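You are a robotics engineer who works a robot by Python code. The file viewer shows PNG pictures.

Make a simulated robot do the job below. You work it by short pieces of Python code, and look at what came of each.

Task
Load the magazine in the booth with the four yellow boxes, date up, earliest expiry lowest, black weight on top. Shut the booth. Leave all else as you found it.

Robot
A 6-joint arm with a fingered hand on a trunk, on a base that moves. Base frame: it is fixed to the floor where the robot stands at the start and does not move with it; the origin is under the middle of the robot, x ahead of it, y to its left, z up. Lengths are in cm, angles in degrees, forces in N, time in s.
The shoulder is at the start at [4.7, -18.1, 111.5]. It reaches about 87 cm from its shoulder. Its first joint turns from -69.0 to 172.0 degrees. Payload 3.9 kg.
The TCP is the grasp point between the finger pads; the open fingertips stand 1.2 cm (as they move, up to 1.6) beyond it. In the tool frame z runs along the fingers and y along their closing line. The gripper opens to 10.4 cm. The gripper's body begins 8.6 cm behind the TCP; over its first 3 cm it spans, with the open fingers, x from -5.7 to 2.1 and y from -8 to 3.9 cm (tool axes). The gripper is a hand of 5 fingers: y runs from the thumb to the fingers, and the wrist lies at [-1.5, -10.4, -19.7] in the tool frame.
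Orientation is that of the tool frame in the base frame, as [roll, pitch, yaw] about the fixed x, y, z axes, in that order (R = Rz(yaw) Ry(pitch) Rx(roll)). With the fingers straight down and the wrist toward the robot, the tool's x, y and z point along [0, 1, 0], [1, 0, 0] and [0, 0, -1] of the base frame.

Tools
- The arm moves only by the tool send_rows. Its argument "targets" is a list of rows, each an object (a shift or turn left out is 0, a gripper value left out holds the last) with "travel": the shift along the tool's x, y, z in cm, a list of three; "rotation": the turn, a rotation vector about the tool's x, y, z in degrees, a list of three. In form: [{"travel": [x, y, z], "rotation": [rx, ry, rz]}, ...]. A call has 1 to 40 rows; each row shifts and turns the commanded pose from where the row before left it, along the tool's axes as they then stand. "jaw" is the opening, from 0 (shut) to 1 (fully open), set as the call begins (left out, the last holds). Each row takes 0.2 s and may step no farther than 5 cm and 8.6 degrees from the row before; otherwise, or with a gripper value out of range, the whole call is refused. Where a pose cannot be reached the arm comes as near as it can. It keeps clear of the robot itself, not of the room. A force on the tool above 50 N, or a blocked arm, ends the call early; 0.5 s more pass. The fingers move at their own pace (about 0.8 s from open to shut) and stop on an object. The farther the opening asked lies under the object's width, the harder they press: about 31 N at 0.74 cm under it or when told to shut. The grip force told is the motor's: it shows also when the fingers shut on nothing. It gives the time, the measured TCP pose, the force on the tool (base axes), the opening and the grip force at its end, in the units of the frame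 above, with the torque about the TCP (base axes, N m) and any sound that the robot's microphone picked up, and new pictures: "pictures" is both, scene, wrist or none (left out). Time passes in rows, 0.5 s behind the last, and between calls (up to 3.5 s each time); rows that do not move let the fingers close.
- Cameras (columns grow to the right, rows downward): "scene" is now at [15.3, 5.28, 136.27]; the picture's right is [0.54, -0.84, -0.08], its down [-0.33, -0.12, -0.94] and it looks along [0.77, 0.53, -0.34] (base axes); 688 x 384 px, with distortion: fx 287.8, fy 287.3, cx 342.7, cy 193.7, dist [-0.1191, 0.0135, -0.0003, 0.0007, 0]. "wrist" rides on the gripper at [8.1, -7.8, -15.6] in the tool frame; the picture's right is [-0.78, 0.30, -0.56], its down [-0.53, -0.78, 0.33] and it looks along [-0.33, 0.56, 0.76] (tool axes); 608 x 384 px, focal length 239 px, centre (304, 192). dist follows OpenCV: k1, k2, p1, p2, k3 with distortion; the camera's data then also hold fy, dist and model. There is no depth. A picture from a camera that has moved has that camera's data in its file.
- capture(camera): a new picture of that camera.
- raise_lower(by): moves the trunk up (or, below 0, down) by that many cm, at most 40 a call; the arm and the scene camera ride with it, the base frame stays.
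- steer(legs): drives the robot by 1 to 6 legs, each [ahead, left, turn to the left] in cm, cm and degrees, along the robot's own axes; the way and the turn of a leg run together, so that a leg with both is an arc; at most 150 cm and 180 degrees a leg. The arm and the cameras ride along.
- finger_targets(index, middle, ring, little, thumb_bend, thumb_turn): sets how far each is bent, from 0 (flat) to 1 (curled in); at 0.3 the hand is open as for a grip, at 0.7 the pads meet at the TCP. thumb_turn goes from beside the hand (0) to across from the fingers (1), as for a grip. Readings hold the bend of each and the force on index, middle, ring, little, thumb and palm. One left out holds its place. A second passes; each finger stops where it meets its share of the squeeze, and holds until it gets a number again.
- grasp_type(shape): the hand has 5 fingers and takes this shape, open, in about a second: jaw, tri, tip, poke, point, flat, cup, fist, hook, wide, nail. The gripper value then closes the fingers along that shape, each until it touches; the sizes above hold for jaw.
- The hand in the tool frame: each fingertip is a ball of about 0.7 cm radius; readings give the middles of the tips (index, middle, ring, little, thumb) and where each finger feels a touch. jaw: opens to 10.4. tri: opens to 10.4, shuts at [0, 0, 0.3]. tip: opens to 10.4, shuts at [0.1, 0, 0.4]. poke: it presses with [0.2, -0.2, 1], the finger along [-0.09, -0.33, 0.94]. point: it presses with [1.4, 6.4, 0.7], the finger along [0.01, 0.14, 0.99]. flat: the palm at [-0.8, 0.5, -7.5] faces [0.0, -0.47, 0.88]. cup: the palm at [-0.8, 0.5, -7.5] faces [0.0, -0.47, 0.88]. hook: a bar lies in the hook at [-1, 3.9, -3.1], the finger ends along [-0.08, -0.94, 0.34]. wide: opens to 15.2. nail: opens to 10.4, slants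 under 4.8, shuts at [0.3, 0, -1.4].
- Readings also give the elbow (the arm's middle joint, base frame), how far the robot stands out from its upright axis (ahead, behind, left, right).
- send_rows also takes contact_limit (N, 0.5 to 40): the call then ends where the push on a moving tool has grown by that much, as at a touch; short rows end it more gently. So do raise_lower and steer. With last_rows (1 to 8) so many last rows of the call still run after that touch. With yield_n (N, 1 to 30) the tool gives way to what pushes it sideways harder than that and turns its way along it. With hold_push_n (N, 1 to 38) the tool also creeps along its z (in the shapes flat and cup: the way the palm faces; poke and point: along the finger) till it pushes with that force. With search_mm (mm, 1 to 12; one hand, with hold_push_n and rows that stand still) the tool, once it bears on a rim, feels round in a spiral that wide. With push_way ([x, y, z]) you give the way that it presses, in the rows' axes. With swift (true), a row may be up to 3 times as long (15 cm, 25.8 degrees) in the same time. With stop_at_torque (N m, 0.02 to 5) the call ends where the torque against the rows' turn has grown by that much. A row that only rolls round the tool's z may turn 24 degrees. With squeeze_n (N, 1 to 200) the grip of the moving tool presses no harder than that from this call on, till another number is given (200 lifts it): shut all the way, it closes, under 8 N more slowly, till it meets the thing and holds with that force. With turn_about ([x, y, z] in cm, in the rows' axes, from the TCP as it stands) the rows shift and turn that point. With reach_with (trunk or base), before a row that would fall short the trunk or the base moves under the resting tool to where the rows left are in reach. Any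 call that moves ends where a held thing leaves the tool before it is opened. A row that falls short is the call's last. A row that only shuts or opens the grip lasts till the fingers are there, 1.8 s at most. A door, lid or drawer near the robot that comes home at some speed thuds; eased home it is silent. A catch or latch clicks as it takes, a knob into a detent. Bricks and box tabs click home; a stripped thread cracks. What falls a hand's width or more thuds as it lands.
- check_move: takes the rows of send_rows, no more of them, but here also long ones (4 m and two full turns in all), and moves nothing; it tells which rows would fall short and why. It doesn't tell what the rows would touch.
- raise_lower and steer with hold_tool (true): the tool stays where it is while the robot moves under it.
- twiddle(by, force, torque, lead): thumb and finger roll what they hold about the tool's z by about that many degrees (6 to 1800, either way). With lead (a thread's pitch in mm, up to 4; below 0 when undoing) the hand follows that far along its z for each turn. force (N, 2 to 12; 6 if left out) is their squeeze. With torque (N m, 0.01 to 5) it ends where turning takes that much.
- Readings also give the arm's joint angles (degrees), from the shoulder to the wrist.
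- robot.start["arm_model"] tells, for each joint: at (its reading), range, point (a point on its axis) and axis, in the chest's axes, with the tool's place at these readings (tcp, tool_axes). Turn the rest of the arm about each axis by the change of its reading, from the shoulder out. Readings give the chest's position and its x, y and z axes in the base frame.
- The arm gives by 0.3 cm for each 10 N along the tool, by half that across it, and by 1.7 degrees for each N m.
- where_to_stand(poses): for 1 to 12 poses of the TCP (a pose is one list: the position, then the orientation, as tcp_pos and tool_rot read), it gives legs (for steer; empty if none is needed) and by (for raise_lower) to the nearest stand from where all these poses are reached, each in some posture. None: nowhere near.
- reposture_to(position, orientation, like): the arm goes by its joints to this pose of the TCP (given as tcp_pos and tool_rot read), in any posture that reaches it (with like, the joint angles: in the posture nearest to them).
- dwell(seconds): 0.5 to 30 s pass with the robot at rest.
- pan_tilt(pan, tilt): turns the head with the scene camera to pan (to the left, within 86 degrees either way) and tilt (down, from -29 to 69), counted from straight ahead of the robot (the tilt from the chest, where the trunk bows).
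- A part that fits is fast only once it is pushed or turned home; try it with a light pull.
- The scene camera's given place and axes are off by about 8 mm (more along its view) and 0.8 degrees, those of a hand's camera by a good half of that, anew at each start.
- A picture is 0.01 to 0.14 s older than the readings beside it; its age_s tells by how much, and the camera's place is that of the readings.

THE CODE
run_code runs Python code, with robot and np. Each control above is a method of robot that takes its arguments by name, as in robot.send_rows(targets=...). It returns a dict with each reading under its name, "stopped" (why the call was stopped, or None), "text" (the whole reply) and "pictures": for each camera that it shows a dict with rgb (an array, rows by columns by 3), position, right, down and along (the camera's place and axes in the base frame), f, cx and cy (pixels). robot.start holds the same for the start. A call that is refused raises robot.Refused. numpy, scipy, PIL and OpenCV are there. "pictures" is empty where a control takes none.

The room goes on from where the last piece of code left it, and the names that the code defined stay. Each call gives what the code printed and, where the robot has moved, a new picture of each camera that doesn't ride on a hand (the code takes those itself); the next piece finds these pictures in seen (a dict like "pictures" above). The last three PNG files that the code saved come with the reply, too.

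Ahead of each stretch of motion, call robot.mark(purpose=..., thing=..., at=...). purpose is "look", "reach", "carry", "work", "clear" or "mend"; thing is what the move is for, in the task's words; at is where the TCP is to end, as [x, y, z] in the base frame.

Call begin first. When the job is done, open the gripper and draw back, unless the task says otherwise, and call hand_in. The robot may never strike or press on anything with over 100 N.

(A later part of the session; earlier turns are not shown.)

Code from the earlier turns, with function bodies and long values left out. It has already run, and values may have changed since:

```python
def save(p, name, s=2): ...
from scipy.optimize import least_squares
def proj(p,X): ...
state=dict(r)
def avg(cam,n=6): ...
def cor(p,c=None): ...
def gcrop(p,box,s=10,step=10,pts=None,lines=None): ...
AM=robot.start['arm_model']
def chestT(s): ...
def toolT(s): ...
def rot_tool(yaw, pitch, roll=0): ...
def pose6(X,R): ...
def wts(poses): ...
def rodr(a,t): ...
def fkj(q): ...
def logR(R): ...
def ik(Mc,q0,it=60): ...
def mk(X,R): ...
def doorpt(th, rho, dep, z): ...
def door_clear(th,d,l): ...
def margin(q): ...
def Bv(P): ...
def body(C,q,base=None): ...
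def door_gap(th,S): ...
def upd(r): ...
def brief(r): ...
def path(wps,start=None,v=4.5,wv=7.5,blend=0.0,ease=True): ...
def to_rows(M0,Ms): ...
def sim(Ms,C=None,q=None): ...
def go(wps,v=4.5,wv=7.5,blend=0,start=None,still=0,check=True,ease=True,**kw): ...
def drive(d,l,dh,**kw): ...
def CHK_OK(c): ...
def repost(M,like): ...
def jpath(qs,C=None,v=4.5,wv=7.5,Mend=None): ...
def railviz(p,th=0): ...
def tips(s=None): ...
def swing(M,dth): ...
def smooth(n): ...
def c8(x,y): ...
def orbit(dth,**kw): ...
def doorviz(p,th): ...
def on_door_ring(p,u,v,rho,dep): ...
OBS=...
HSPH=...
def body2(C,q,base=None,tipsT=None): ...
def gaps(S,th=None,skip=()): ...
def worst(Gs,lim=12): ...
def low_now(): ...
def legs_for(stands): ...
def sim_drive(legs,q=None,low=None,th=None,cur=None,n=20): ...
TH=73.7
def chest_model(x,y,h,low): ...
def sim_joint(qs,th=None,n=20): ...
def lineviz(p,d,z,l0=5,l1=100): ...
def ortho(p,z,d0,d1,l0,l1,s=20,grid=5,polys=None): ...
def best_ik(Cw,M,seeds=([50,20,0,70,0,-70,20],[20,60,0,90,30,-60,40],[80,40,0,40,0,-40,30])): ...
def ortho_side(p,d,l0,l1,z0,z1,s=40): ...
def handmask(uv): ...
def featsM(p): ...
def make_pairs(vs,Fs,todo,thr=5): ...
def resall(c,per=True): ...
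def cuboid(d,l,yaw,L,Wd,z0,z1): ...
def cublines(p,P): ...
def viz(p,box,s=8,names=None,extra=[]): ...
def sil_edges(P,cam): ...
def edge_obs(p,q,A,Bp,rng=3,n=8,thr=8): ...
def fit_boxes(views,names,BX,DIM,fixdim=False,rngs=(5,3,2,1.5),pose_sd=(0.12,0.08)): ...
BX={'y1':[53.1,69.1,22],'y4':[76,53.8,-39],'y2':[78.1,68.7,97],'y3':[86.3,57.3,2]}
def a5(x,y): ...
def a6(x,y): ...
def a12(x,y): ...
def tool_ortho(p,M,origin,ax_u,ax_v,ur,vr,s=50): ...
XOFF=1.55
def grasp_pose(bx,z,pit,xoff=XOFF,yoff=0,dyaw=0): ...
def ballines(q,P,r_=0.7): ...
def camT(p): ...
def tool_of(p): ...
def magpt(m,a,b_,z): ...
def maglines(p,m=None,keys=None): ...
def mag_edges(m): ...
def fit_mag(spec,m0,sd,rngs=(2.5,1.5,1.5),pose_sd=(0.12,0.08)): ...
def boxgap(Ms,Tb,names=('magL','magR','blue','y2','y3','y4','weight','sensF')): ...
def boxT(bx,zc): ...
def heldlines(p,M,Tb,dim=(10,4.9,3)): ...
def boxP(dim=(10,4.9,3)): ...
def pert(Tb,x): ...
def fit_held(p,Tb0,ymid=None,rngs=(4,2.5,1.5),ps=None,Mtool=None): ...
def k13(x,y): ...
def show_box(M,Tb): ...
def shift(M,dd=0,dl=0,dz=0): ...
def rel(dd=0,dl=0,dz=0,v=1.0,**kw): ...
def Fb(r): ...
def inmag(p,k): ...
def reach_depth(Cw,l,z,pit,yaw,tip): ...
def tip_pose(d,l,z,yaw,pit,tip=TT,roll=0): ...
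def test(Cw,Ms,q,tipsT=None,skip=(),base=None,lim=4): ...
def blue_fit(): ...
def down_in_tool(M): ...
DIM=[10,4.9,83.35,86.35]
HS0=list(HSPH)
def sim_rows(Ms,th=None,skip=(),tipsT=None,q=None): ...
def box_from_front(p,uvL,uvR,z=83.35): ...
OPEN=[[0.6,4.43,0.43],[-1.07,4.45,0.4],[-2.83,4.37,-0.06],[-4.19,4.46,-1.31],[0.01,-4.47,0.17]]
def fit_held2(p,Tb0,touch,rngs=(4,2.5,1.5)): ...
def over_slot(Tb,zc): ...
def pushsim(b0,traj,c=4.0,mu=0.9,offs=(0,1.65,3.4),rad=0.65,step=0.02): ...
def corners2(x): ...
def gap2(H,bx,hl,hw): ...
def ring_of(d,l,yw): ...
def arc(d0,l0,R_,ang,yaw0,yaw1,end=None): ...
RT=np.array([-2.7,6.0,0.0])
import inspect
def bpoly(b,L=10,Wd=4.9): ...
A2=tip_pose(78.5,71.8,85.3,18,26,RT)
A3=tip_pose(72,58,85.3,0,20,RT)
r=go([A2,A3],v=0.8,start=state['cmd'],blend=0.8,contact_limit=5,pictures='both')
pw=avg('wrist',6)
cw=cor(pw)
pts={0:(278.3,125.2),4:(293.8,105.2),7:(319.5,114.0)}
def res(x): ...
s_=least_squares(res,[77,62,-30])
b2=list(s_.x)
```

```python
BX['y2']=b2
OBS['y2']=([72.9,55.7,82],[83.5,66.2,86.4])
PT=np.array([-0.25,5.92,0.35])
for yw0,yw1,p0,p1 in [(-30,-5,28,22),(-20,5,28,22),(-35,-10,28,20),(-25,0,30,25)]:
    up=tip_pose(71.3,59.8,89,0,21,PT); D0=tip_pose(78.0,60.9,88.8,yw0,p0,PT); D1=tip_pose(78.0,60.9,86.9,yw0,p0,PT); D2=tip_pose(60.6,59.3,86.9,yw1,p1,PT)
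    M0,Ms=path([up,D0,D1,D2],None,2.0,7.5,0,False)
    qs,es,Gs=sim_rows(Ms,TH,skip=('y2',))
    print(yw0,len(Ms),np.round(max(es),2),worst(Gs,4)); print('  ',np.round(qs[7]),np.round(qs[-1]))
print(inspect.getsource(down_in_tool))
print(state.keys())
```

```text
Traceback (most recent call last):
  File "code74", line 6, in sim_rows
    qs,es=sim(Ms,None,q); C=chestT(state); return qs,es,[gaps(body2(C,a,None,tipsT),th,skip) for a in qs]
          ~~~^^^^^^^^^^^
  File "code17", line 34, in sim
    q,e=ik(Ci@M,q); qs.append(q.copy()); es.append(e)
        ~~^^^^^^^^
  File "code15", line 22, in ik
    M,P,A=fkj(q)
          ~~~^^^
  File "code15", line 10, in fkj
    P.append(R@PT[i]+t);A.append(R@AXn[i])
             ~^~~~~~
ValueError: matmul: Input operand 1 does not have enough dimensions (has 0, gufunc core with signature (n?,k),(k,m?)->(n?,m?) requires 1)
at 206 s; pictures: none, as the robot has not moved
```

```python
import linecache
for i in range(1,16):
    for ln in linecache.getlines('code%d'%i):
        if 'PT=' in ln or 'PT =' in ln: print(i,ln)
am=robot.start['arm_model']; print(am if len(str(am))<2500 else str(am)[:2500])
```

```text
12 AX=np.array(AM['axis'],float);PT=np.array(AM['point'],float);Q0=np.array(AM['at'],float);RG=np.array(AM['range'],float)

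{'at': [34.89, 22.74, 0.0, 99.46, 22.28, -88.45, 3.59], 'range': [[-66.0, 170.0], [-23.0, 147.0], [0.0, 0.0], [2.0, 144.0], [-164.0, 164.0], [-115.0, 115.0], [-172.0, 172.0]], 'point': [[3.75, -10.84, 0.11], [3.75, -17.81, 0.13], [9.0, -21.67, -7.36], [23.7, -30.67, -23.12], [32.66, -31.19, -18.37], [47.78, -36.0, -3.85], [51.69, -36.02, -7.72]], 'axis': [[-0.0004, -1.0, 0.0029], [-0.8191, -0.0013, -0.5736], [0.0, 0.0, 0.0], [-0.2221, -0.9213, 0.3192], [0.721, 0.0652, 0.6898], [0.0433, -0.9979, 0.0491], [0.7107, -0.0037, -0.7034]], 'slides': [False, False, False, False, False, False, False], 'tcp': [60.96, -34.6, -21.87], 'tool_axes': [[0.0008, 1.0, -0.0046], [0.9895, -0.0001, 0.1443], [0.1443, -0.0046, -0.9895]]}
at 206 s; pictures: none, as the robot has not moved
```

```python
PT=np.array(AM['point'],float)
qn=np.array(state['joints'] if 'joints' in state else state.get('q',[84.7,28.7,0,71.1,-3.8,-79.3,19.8]))
print(list(state.keys())); print('fk check',np.round((chestT(state)@fkj(np.array([84.7,28.7,0,71.1,-3.8,-79.3,19.8]))[0])[:3,3]-toolT(state)[:3,3],2))
PADM=np.array([-0.25,5.92,0.35])
for yw0,yw1,p0,p1 in [(-30,-5,28,22),(-20,5,28,22),(-35,-10,28,20),(-25,0,30,25)]:
    up_=tip_pose(71.3,59.8,89,0,21,PADM); D0_=tip_pose(78.0,60.9,88.8,yw0,p0,PADM); D1_=tip_pose(78.0,60.9,86.9,yw0,p0,PADM); D2_=tip_pose(60.6,59.3,86.9,yw1,p1,PADM)
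    M0,Ms=path([up_,D0_,D1_,D2_],None,2.0,7.5,0,False)
    qs,es,Gs=sim_rows(Ms,TH,skip=('y2',))
    print(yw0,len(Ms),np.round(max(es),2),worst(Gs,4)); print('  ',np.round(qs[7]),np.round(qs[-1]))
```

```text
['stopped', 'text', 'time', 'tcp_pos', 'tool_rot', 'contact_force', 'wrist_torque', 'width', 'finger_force', 'shape', 'bend', 'finger forces', 'fingertips', 'joint angles', 'elbow', 'trunk travel left (down, up)', 'robot x, y, heading', 'stands out', 'chest position', 'chest axes', 'head pan, tilt', 'pictures', 'chk', "joints allow a turn about the tool's z of", 'cmd', 'stopped in row 8', 'mean force', 'touch', 'cut short', 'stops so far', 'stopped in leg 1', 'out of reach, approached as far as the arm can', 'stopped in row 6', 'stopped in row 30', 'stopped in row 5', 'stopped in row 7', 'stopped in row 23']
fk check [-0.13  0.49  0.3 ]
-30 17 9.22 {'table': (1.4, 'fore', 9), 'magL': (1.8, 'wrist', 0), 'blue': (2.3, 'wrist', 7), 'belt box': (-1.7, 'upper', 16), 'conveyor': (1.3, 'upper', 16)}
   [116.  17.   0.   2. -58. -56.  69.] [  72.   30.    0.  102.   -7. -100.   27.]
-20 17 0.01 {'table': (1.2, 'fore', 8), 'magL': (0.6, 'hand', 16), 'blue': (2.6, 'hand', 7), 'belt box': (-1.1, 'upper', 15), 'conveyor': (1.9, 'upper', 15)}
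   [ 99.  20.   0.  38. -36. -62.  43.] [ 67.  40.   0. 107.  11. -97.  28.]
-35 18 16.31 {'table': (1.8, 'fore', 10), 'magL': (1.8, 'wrist', 0), 'blue': (2.8, 'hand', 9), 'belt box': (-0.9, 'upper', 17), 'conveyor': (2.1, 'upper', 17)}
   [125.  17.   0.   2. -69. -56.  84.] [  76.   25.    0.   98.  -14. -102.   27.]
-25 17 0.01 {'table': (0.5, 'fore', 8), 'magL': (1.4, 'hand', 16), 'blue': (1.9, 'wrist', 6), 'belt box': (-2.5, 'upper', 16), 'conveyor': (0.5, 'upper', 16)}
   [102.  18.   0.  29. -46. -60.  53.] [ 67.  35.   0. 107.   0. -96.  29.]
at 206 s; pictures: none, as the robot has not moved
```

```python
print(np.round(state['fingertips'],2), state['bend'], state['robot x, y, heading'], low_now() if callable(low_now) else low_now)
bx_,by_,bh_=state['robot x, y, heading']
PF=np.array([-0.25,8.7,-0.3]); TF=np.array([[0.6,8.7,-0.3],[-1.1,8.7,-0.3],[-2.8,8.7,-0.6],[-4.3,9.3,-3.6],[9.6,0.5,-6.8]])
qn=np.array(state['joint angles'])
C18=chestT(state); dC=C18@np.linalg.inv(chest_model(bx_,by_,bh_,18))
for low in (14,15,16):
  Cw=dC@chest_model(bx_,by_,bh_,low)
  for yw0,yw1,p0,p1 in [(-18,-8,22,16),(-12,-8,20,16),(-20,-12,18,14)]:
    up_=tip_pose(74,60,90,0,20,PF); D0_=tip_pose(78.0,60.9,88.8,yw0,p0,PF); D1_=tip_pose(78.0,60.9,86.9,yw0,p0,PF); D2_=tip_pose(60.8,59.3,86.9,yw1,p1,PF)
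    M0,Ms=path([D0_,D1_,D2_],up_,2.0,7.5,0,False)
    qs,es,w_=test(Cw,Ms,qn,TF,('y2',),None,3)
    print(low,yw0,len(Ms),np.round(max(es),2),w_,np.round(min(q[3] for q in qs)),np.round(qs[-1]))
```

```text
[[ 0.58  5.95  0.32]
 [-1.15  5.89  0.31]
 [-2.7   6.02  0.17]
 [-5.21  7.33 -3.41]
 [ 9.59  0.61 -6.78]] [0.31, 0.3, 0.3, 0.02, 0.39, 0.11] [77.26, 37.04, 18.6] 17.9
14 -18 13 0.02 {'table': (2.8, 'tip', 3), 'blue': (2.2, 'hand', 3), 'belt box': (0.8, 'upper', 12), 'magL': (2.7, 'hand', 12)} 30.0 [  64.   25.    0.  101.  -11. -101.   30.]
14 -12 13 0.02 {'table': (2.8, 'tip', 3), 'blue': (2.7, 'hand', 3), 'belt box': (0.8, 'upper', 12), 'magL': (2.7, 'hand', 12)} 38.0 [  64.   25.    0.  101.  -11. -101.   30.]
14 -20 13 0.02 {'table': (2.8, 'tip', 3), 'blue': (2.9, 'hand', 3), 'belt box': (1.7, 'upper', 12)} 15.0 [  68.   22.    0.   97.  -16. -103.   31.]
15 -18 13 0.01 {'table': (2.8, 'tip', 3), 'blue': (2.2, 'hand', 3), 'belt box': (0.2, 'upper', 12), 'magL': (2.7, 'hand', 12)} 32.0 [  67.   26.    0.  101.  -11. -103.   29.]
15 -12 13 0.01 {'table': (2.8, 'tip', 3), 'blue': (2.7, 'hand', 3), 'belt box': (0.2, 'upper', 12), 'magL': (2.7, 'hand', 12)} 40.0 [  67.   26.    0.  101.  -11. -103.   29.]
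15 -20 13 0.02 {'table': (2.8, 'tip', 3), 'blue': (2.9, 'hand', 3), 'belt box': (1.1, 'upper', 12)} 19.0 [  70.   23.    0.   97.  -16. -105.   30.]
16 -18 13 0.01 {'table': (2.7, 'fore', 4), 'blue': (2.2, 'hand', 3), 'belt box': (-0.4, 'upper', 12), 'conveyor': (2.6, 'upper', 12), 'magL': (2.7, 'hand', 12)} 34.0 [  69.   26.    0.  102.  -10. -105.   28.]
16 -12 13 0.01 {'table': (2.8, 'tip', 3), 'blue': (2.7, 'hand', 3), 'belt box': (-0.4, 'upper', 12), 'conveyor': (2.6, 'upper', 12), 'magL': (2.7, 'hand', 12)} 41.0 [  69.   26.    0.  102.  -10. -105.   28.]
16 -20 13 0.02 {'table': (2.8, 'tip', 3), 'blue': (2.9, 'hand', 3), 'belt box': (0.6, 'upper', 12)} 22.0 [  73.   23.    0.   98.  -16. -107.   29.]
at 206 s; pictures: none, as the robot has not moved
```

```python
Dp=tip_pose(78.0,60.9,87.0,-15,22,PF)
robot.mark(purpose='reach',thing='yellow box 19 JUN 28',at=[float(x) for x in Dp[:3,3]])
r=upd(robot.raise_lower(by=4)); brief(r)
r=upd(robot.finger_targets(index=0.15,middle=0.15,ring=0.15)); brief(r)
print(np.round(state['fingertips'],2), state['bend']); print(np.round(Bv(tips()),1))
pw=avg('wrist',4); save(pw,'g_w.png',2)
```

```text
t 207.4 stop None | tcp [66.41 60.88 86.68] rot [160.5, 0.1, 69.5] F [-0.3, 0.6, -0.1] Tq [0.02, 0.02, 0.01] w 11.13 ff 0.0 [0.0, 0.1, 0.0, 0.0, 0.0, 0.0] q [82.7, 27.0, 0.0, 65.0, -5.7, -75.6, 19.7] trunk [-8.6, 37.2]
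t 208.9 stop None | tcp [66.6  60.73 86.99] rot [160.3, 0.2, 69.3] F [-0.1, 0.3, 0.0] Tq [-0.01, -0.02, 0.01] w 11.41 ff 0.1 [0.1, 0.1, 0.0, 0.0, 0.0, 0.1] q [83.3, 26.9, 0.0, 64.3, -5.9, -75.2, 19.6] trunk [-8.6, 37.2]
    mean force [0.26, -0.18, 0.0]
[[ 0.88  7.93 -0.77]
 [-1.02  8.49 -0.27]
 [-3.    8.04 -0.95]
 [-5.21  7.33 -3.41]
 [ 9.59  0.61 -6.78]] [0.16, 0.15, 0.15, 0.02, 0.39, 0.11]
[[73.8 61.6 90.4]
 [74.5 59.7 90.1]
 [73.8 57.7 90.6]
 [72.3 55.5 92.7]
 [64.9 70.3 93.5]]
at 209 s; pictures: scene, g_w.png
```

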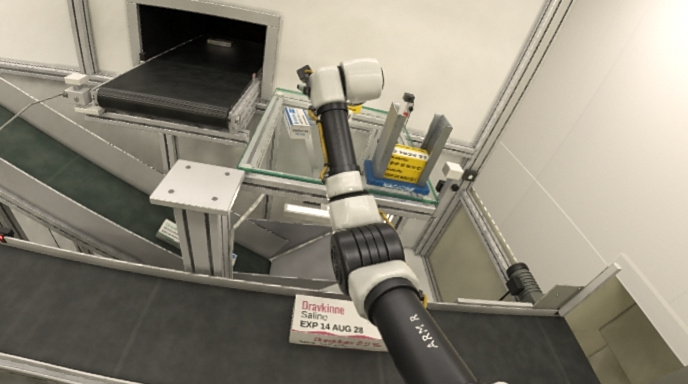

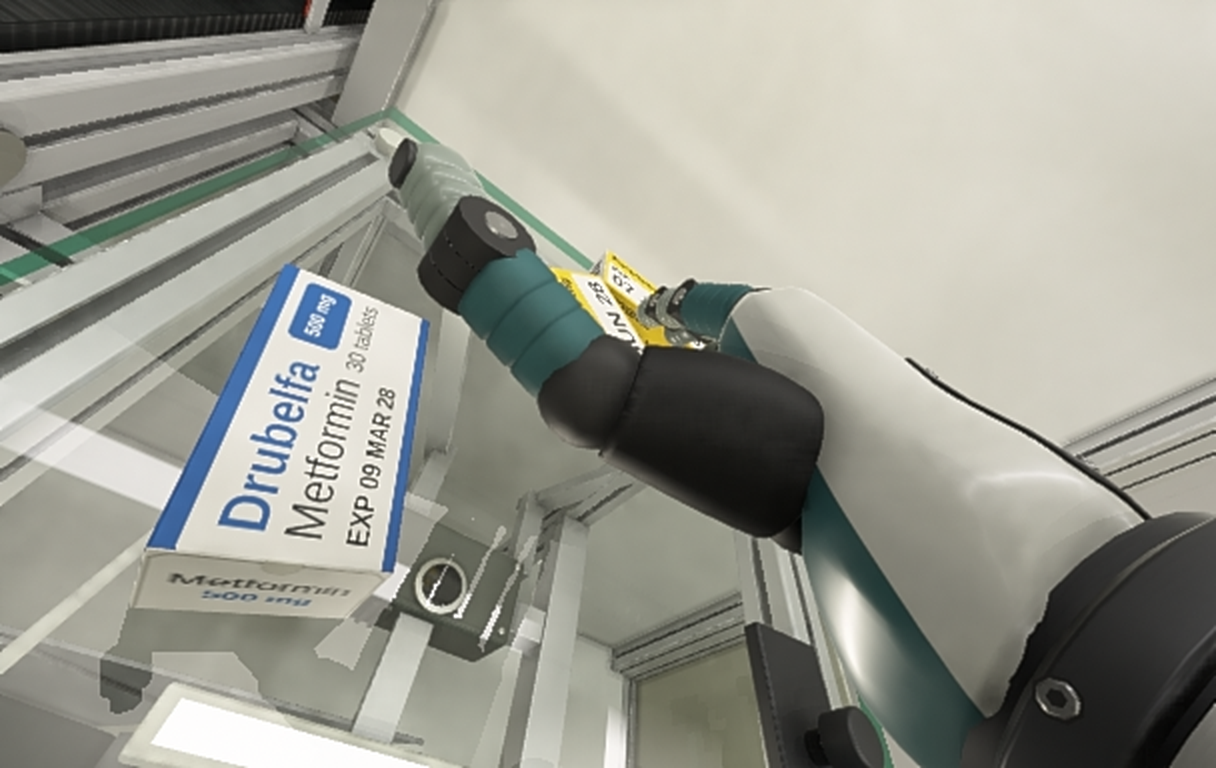

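```python
MT=np.array([-1.02,8.49,-0.27])
D0_=tip_pose(78.0,60.6,88.6,-15,22,MT); D1_=tip_pose(78.0,60.6,86.4,-15,22,MT)
M0,Ms=path([D0_,D1_,tip_pose(60.6,59.0,86.9,-8,16,MT)],None,2.0,7.5,0,False)
qs,es,Gs=sim_rows(Ms,TH,skip=('y2',)); print(np.round(max(es),2),worst(Gs,3),np.round(min(q[3] for q in qs)))
r=go([D0_],v=2.5)
r=go([D1_],v=0.25,start=state['cmd'],contact_limit=4,ease=False,pictures='wrist')
print(r['text'][:900]); print(np.round(Bv(tips()),2)); save(r['pictures']['wrist'],'h_w.png',2)
```

```text
0.01 {'table': (2.3, 'tip', 3), 'blue': (1.8, 'hand', 3), 'belt box': (1.0, 'upper', 12)} 30.0
t 210.8 stop None | tcp [70.73 63.61 85.1 ] rot [157.9, 0.1, 54.5] F [0.3, 0.0, -0.3] Tq [0.01, 0.03, -0.03] w 11.41 ff 0.1 [0.0, 0.0, 0.0, 0.0, 0.0, 0.0] q [95.3, 19.1, 0.0, 33.0, -31.4, -60.7, 41.1] trunk [-8.6, 37.2]
t 213.2 stop None | tcp [70.63 63.5  82.87] rot [157.9, 0.2, 54.5] F [1.1, -0.6, 1.2] Tq [-0.03, 0.02, 0.01] w 11.41 ff 0.3 [0.0, 0.8, 0.0, 0.0, 0.0, 0.1] q [92.4, 19.2, 0.0, 34.3, -31.3, -59.6, 42.4] trunk [-8.6, 37.2]
    touch [None, [-1.15, 8.19, 0.17], None, None, None]
time: 213.2
tcp_pos: [169.46, 9.07, 82.87]
tool_rot: [157.9, 0.2, 54.5]
contact_force: [1.1, -0.6, 1.2]
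wrist_torque: [-0.03, 0.02, 0.01]
width: 11.41
finger_force: 0.3
shape: fingers
bend: [0.16, 0.15, 0.15, 0.02, 0.39, 0.11]
finger forces: [0.0, 0.8, 0.0, 0.0, 0.0, 0.1]
fingertips: [[0.88, 7.93, -0.77], [-1.06, 8.41, -0.41], [-3.0, 8.04, -0.95], [-5.21, 7.33, -3.41], [9.59, 0.61, -6.78]]
touch: [-, [-1.15, 8.19, 0.17], -, -, -]
joint angles: [92.4, 19.2, 0.0, 34.3, -31.3, -59.6, 42.4]
elbow: [125.68, 22.24, 88.03]
joints allow a turn about the tool's z of: [10.0, -60.0]
trunk travel left (down, up): [-8.6, 37.2]
robot x, y, heading: [77.26, 37.04, 18.6]
stands out: [86.0, 29.1, 28.8, 64.2]
chest position: [83.98, 38.69, 96.39]
chest axes: [[0.8858, 0.2981, -0.3557], [-0.3178, 0.9481, 0.0031], [0.3382, 0.1103, 0.9346]]
head pan, tilt: [-42.0, 22.1]
stops so far: 1, the hardest at 52 N
[[77.68 62.54 86.56]
 [77.74 60.52 86.42]
 [76.72 58.79 86.79]
 [74.62 57.06 88.81]
 [71.18 73.3  89.35]]
at 213 s; pictures: scene, h_w.png
```

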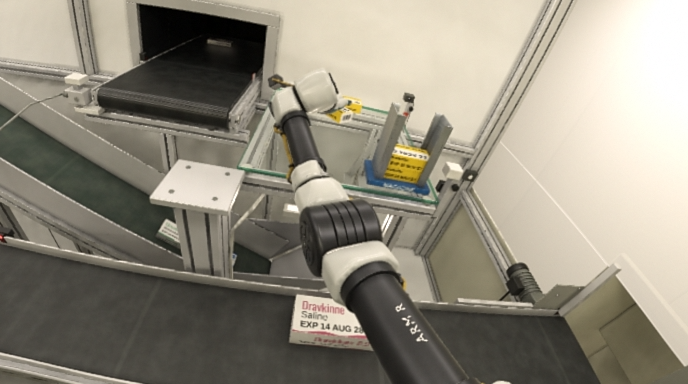

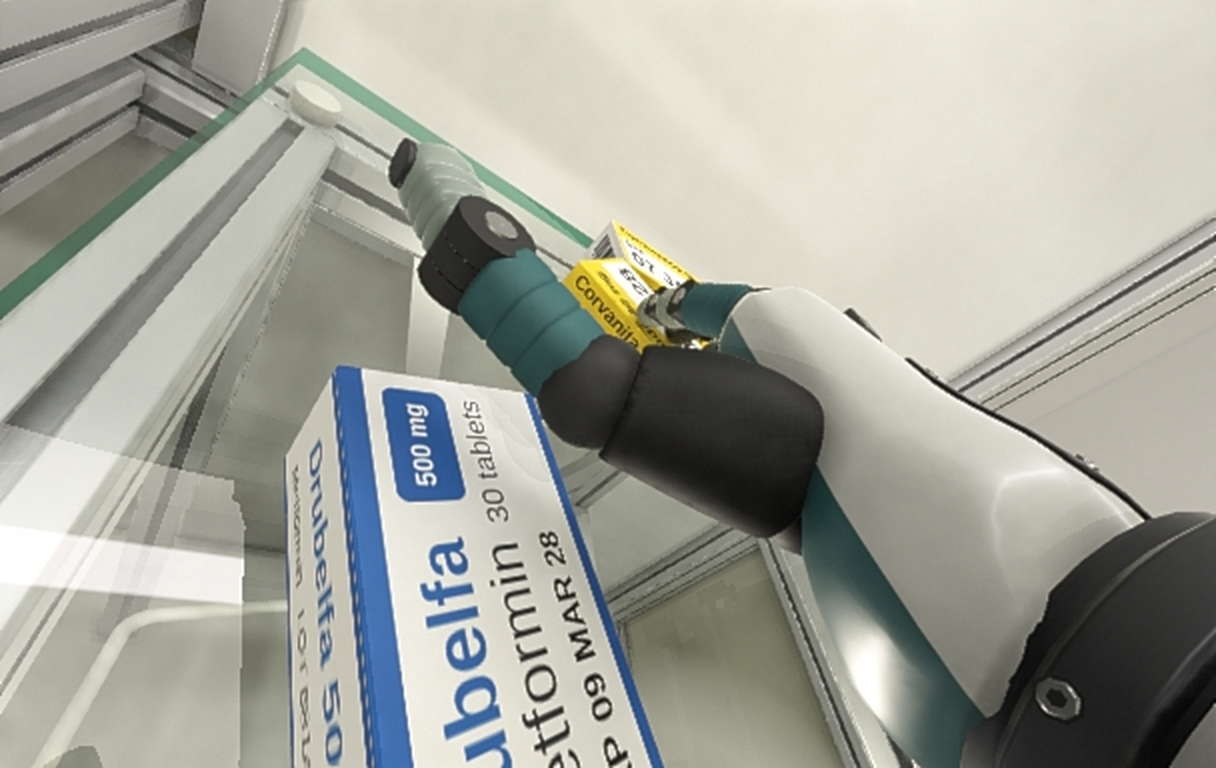

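```python
Mend=tip_pose(60.6,59.0,86.4,-8,16,MT)
robot.mark(purpose='work',thing='yellow box 19 JUN 28',at=[float(x) for x in Mend[:3,3]])
Mc=state['cmd']; Mm=tip_pose(74.0,60.2,86.4,-13.5,20.6,MT)
M0,Ms=path([Mm],Mc,0.4,7.5,0,True); rows=[{'travel':[0,0,0],'rotation':[0,0,0]}]*4+to_rows(M0,Ms)
r=upd(robot.send_rows(targets=rows,hold_push_n=5,push_way=down_in_tool(Mc),pictures='both')); brief(r)
print(r['text'][:700]); print(np.round(Bv(tips()),2)); save(r['pictures']['wrist'],'i_w.png',2)
gcrop(r['pictures']['scene'],(280,60,440,180),7).save('i_s.png')
```

```text
t 216.9 stop None | tcp [66.51 62.85 82.68] rot [158.4, 0.1, 55.9] F [1.2, -0.7, 5.5] Tq [-0.26, -0.31, -0.02] w 11.41 ff 2.7 [0.4, 5.1, 0.0, 0.0, 0.0, 0.1] q [81.0, 20.2, 0.0, 57.6, -24.7, -71.3, 36.8] trunk [-8.6, 37.2]
    touch [[0.95, 7.71, -0.19], [-1.18, 8.38, -0.03], None, None, None]
time: 216.9
tcp_pos: [165.38, 9.92, 82.68]
tool_rot: [158.4, 0.1, 55.9]
contact_force: [1.2, -0.7, 5.5]
wrist_torque: [-0.26, -0.31, -0.02]
width: 11.41
finger_force: 2.7
shape: fingers
bend: [0.15, 0.14, 0.15, 0.02, 0.39, 0.11]
finger forces: [0.4, 5.1, 0.0, 0.0, 0.0, 0.1]
fingertips: [[0.84, 8.0, -0.79], [-1.22, 8.58, -0.44], [-3.04, 8.06, -0.95], [-5.21, 7.33, -3.41], [9.59, 0.61, -6.78]]
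touch: [[0.95, 7.71, -0.19], [-1.18, 8.38, -0.03], -, -, -]
joint angles: [81.0, 20.2, 0.0, 57.6, -24.7, -71.3, 36.8]
elbow: [123.6, 21.05, 82.44]
joints allow a turn about the tool's z of: [40.0, -80.0]
trunk travel left (down, up): [-8.6, 37.2]
robot x, y, heading: [77.26, 37.04, 18.6]
stands out: [82.
[[73.66 62.01 86.36]
 [73.83 59.85 86.25]
 [72.75 58.24 86.54]
 [70.71 56.5  88.56]
 [66.88 72.64 89.19]]
at 217 s; pictures: scene, i_w.png, i_s.png
```

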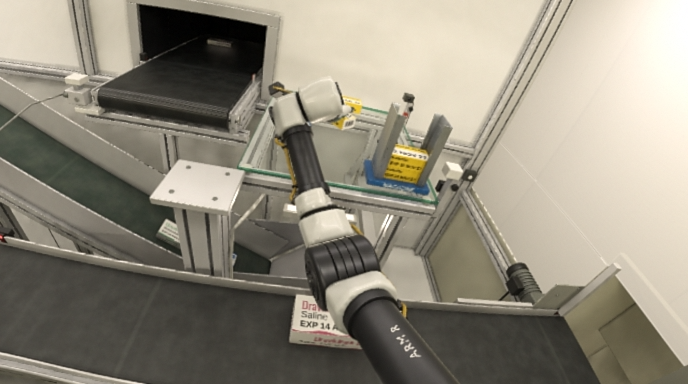

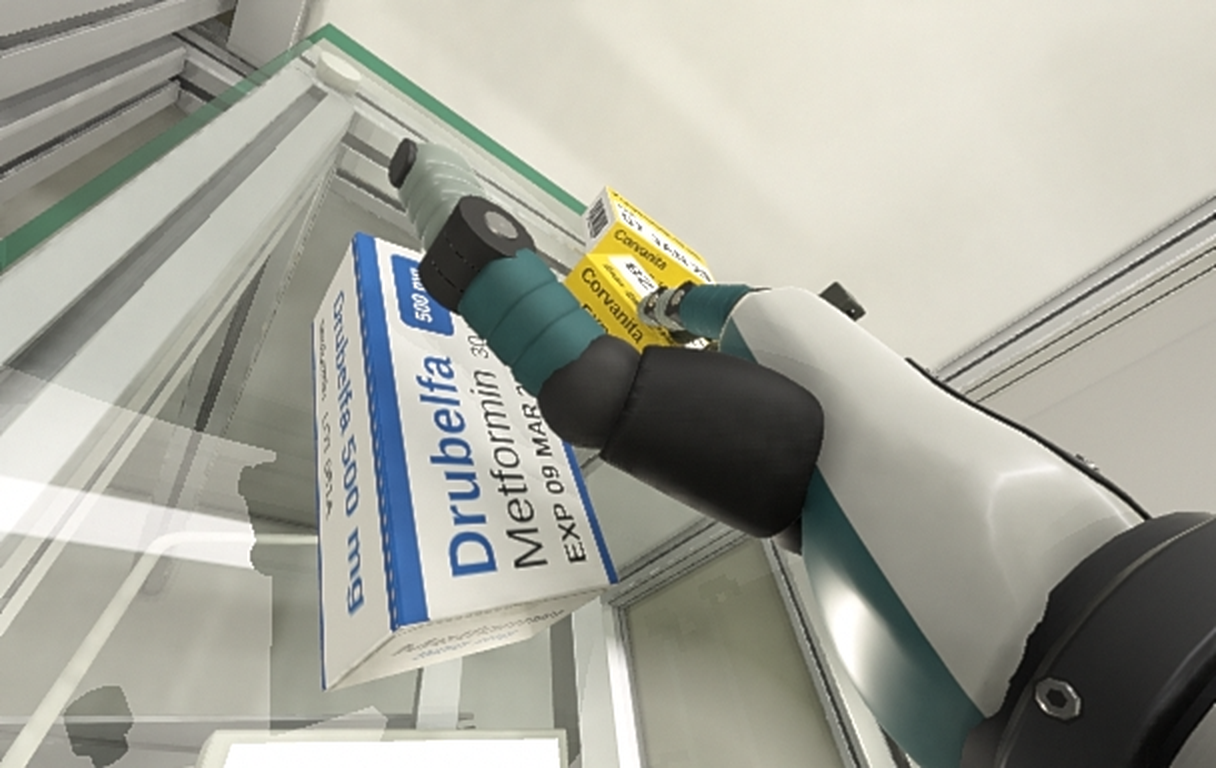

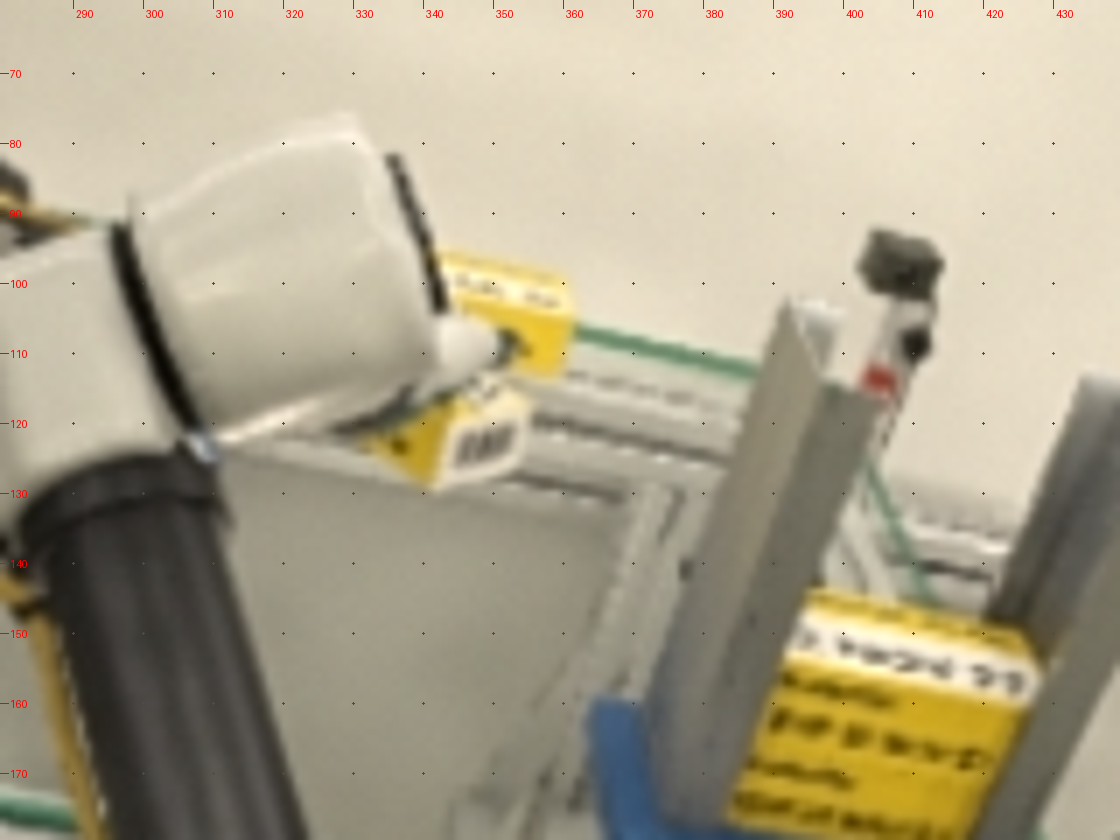

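```python
Mend=tip_pose(60.2,58.6,86.4,-8,16,MT)
M0,Ms=path([Mend],Mm,0.8,7.5,0,True); rows=to_rows(M0,Ms); print(len(rows))
r=upd(robot.send_rows(targets=rows,hold_push_n=5,push_way=down_in_tool(Mm),pictures='both')); brief(r)
print(np.round(Bv(tips()),2)); save(r['pictures']['wrist'],'j_w.png',2); save(r['pictures']['scene'],'j_s.png',2)
```

```text
20
t 221.4 stop None | tcp [52.18 60.7  83.49] rot [162.6, 0.1, 61.6] F [1.2, 1.2, 7.2] Tq [-0.4, -0.41, 0.25] w 11.41 ff 2.7 [0.0, 6.8, 0.0, 0.1, 0.0, 0.1] q [62.1, 24.4, 0.0, 102.4, -12.3, -100.2, 30.6] trunk [-8.6, 37.2]
    touch [None, [-1.51, 8.36, 0.2], None, None, None]
[[59.52 60.62 86.68]
 [59.94 58.12 86.17]
 [59.11 56.69 86.81]
 [57.4  54.74 88.95]
 [52.05 70.41 90.13]]
at 222 s; pictures: scene, j_w.png, j_s.png
```

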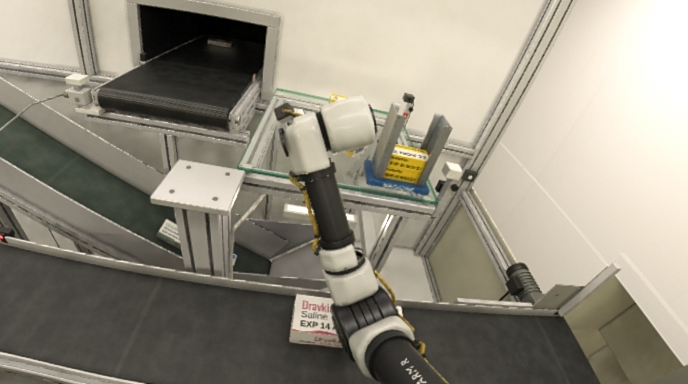

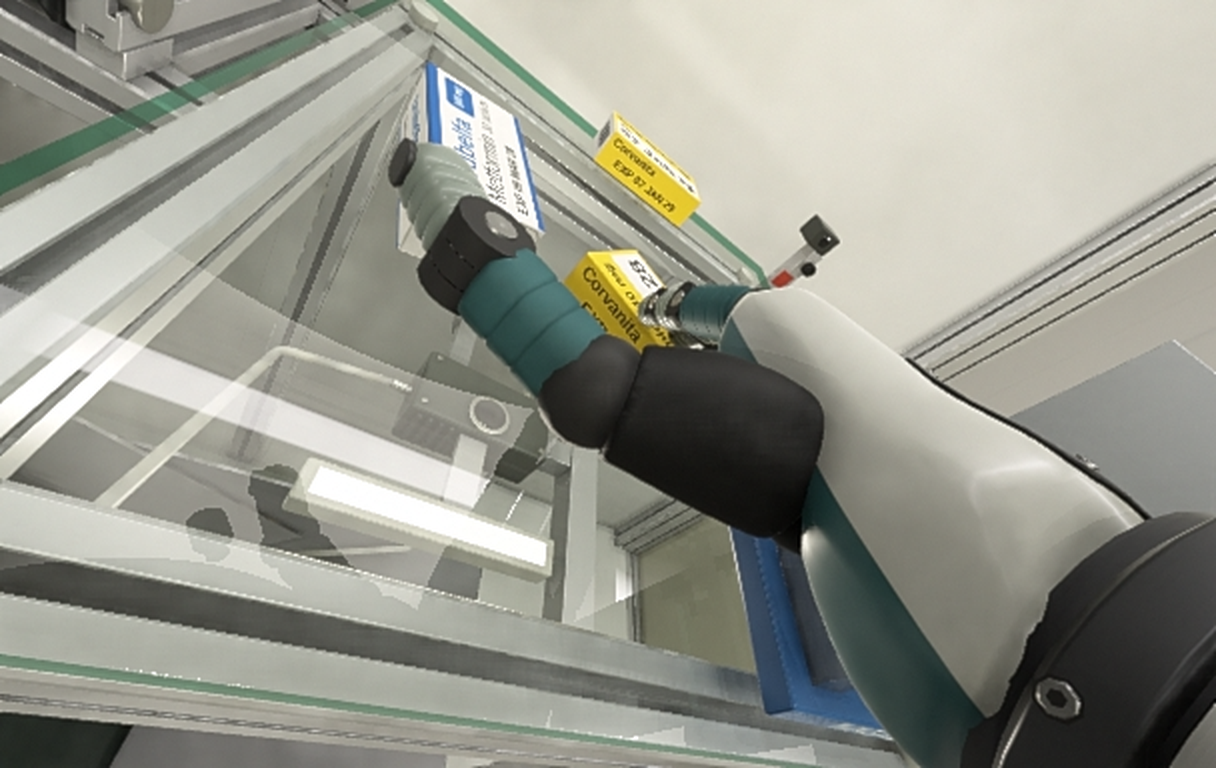

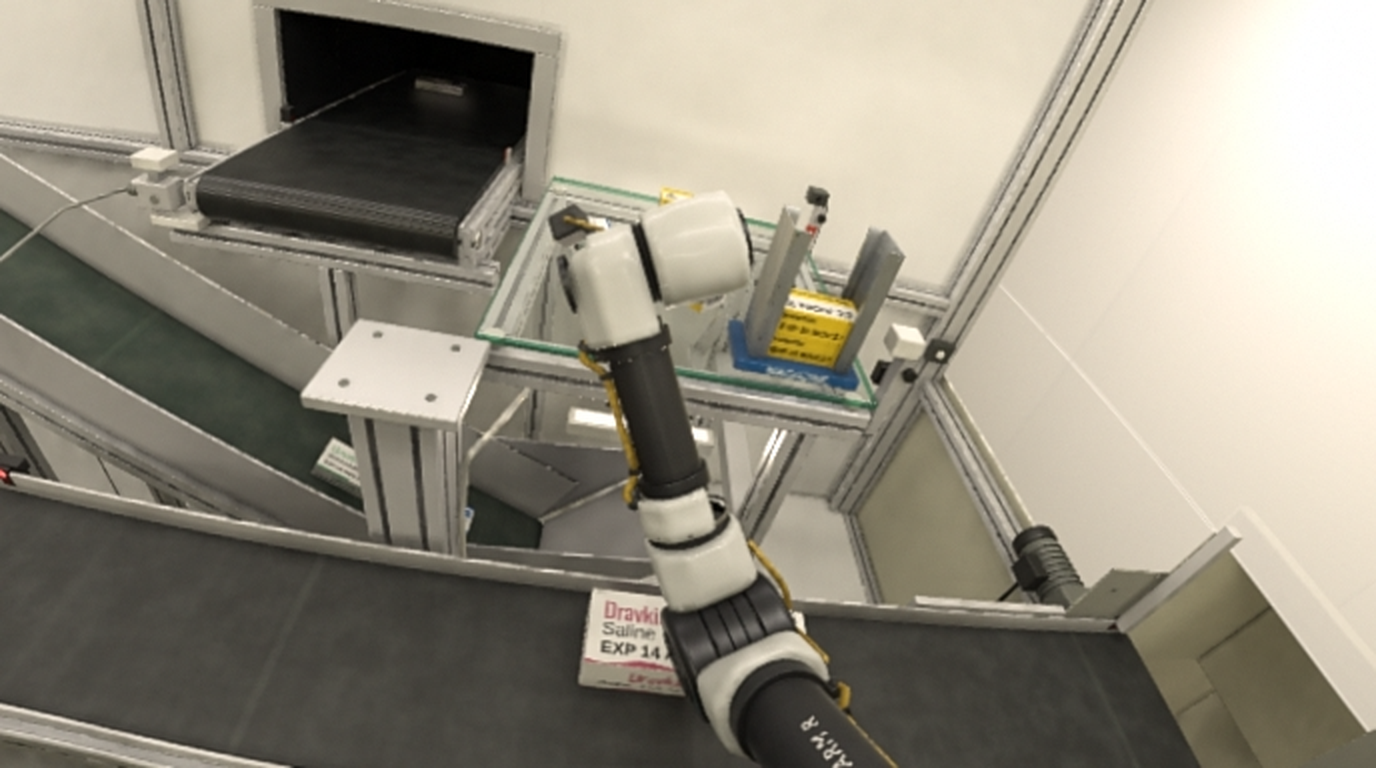

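```python
pw=avg('wrist',6); cw=cor(pw)
gcrop(pw,(265,110,375,190),10).save('k_c.png')
g0=[60.4,58.6,-39]
gcrop(pw,(265,110,395,220),8,lines=cublines(pw,cuboid(*g0,*DIM))).save('k_c2.png')
print(OPEN, XOFF)
```

```text
[[0.6, 4.43, 0.43], [-1.07, 4.45, 0.4], [-2.83, 4.37, -0.06], [-4.19, 4.46, -1.31], [0.01, -4.47, 0.17]] 1.55
at 222 s; pictures: k_c.png, k_c2.png
```

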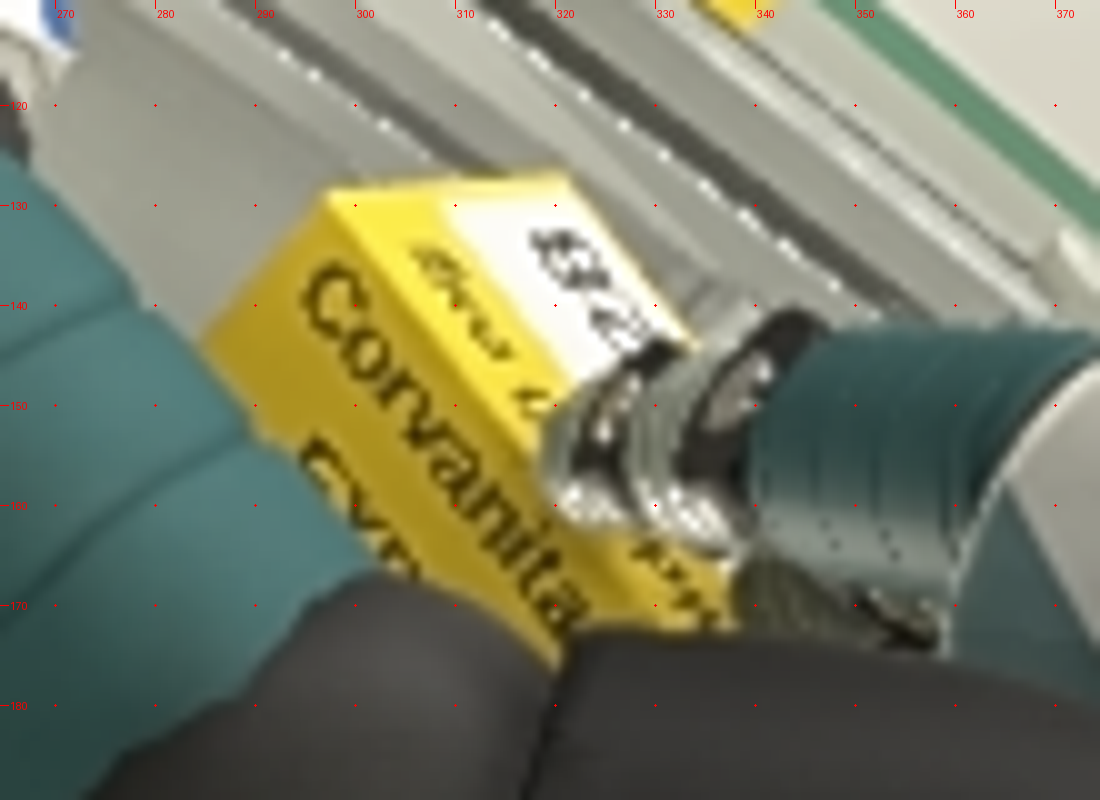

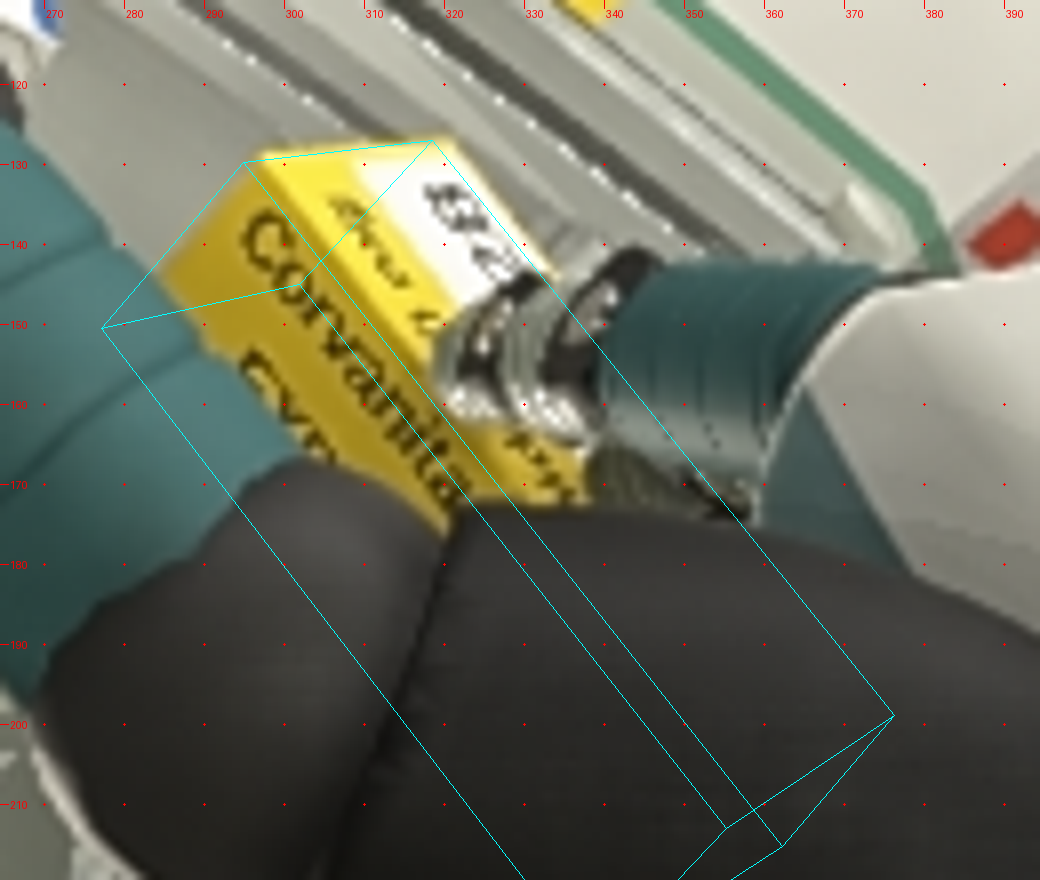

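```python
bx=[60.8,58.6,-39]; BX['y2']=bx; OBS['y2']=([55.7,53.2,82],[65.9,64,86.4])
HSA=list(HSPH); HSPH[:]=HS0
FULL=[[0.6,5.9,0.3],[-1.1,5.9,0.4],[-2.8,6,0],[-4.3,5.7,-1.9],[0,-6,0.2]]
Mc=toolT(state); L1=shift(Mc,0,0,3.5)
for pit in (8,12):
    G0=grasp_pose(bx,90.5,pit,xoff=1.42); G1=grasp_pose(bx,85.1,pit,xoff=1.42)
    M0,Ms=path([shift(Mc,2,0,5.5),G0,G1],L1,2.0,7.5,0,False)
    qs,es,Gs=sim_rows(Ms,TH,skip=('y2',),tipsT=OPEN); print(pit,len(Ms),np.round(max(es),2),worst(Gs,3),np.round(qs[-1]))
c=robot.check_move(targets=to_rows(*path([L1,shift(Mc,2,0,5.5),grasp_pose(bx,90.5,8,xoff=1.42),grasp_pose(bx,85.1,8,xoff=1.42)]))); print(c['text'][:400])
```

```text
8 9 0.02 {'table': (0.2, 'tip', 8), 'magL': (2.7, 'hand', 0), 'blue': (2.0, 'hand', 8)} [ 92.  19.   0.  46. -32. -93.  52.]
12 9 0.01 {'table': (-0.1, 'tip', 8), 'magL': (2.7, 'hand', 0), 'blue': (1.9, 'hand', 8)} [ 89.  18.   0.  50. -35. -92.  52.]
every row is in reach
fingertips at the last pose, as now bent (base frame): [[164.6, 2.4, 86.2], [162.6, 0.5, 85.9], [161.2, 0.2, 86.4], [158.9, 0.0, 88.8], [168.1, 13.7, 91.2]]
at 222 s; pictures: scene
```

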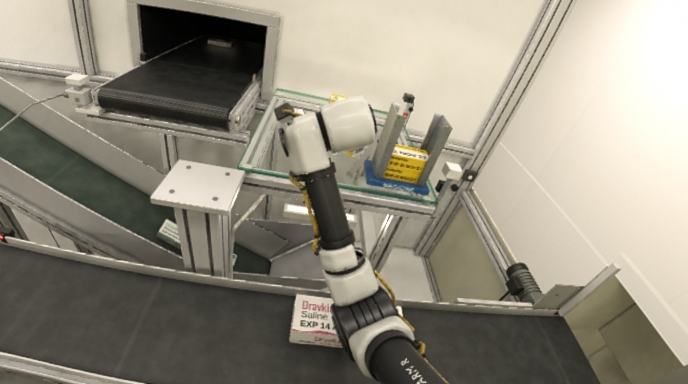

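```python
G0=grasp_pose(bx,90.5,8,xoff=1.42); G1=grasp_pose(bx,85.1,8,xoff=1.42)
robot.mark(purpose='reach',thing='yellow box 19 JUN 28',at=[float(x) for x in G1[:3,3]])
r=go([L1],v=2.0,ease=False)
r=go([shift(Mc,2,0,6.0),G0],v=2.0,blend=1.5,start=state['cmd'],jaw=1.0)
pw=avg('wrist',6); save(pw,'l_w.png',2)
_,nb_,_=fit_boxes([pw],['y2'],BX,DIM,fixdim=True,rngs=(5,3,1.5))
gcrop(pw,(190,110,400,290),6,lines=cublines(pw,cuboid(*nb_['y2'],*DIM))).save('l_c.png')
```

```text
t 223.2 stop None | tcp [52.39 60.8  86.55] rot [164.0, 0.2, 61.4] F [0.2, 0.5, -0.2] Tq [-0.01, -0.01, -0.03] w 11.41 ff 0.0 [0.1, 0.0, 0.0, 0.0, 0.1, 0.0] q [68.3, 23.8, 0.0, 100.2, -12.7, -104.3, 27.3] trunk [-8.5, 37.3]
t 225.5 stop None | tcp [61.95 59.67 89.86] rot [173.2, 0.4, 30.5] F [0.3, -0.3, 0.4] Tq [0.01, 0.01, 0.03] w 9.82 ff 0.0 [0.0, 0.0, 0.1, 0.1, 0.0, 0.1] q [101.0, 18.3, 0.0, 39.4, -34.4, -94.7, 49.5] trunk [-8.5, 37.3]
dim [10.    4.9  83.35 86.35] {'y2': array([ 60.64,  58.69, -44.63])} med px 0.2596542448258975
at 226 s; pictures: scene, l_w.png, l_c.png
```

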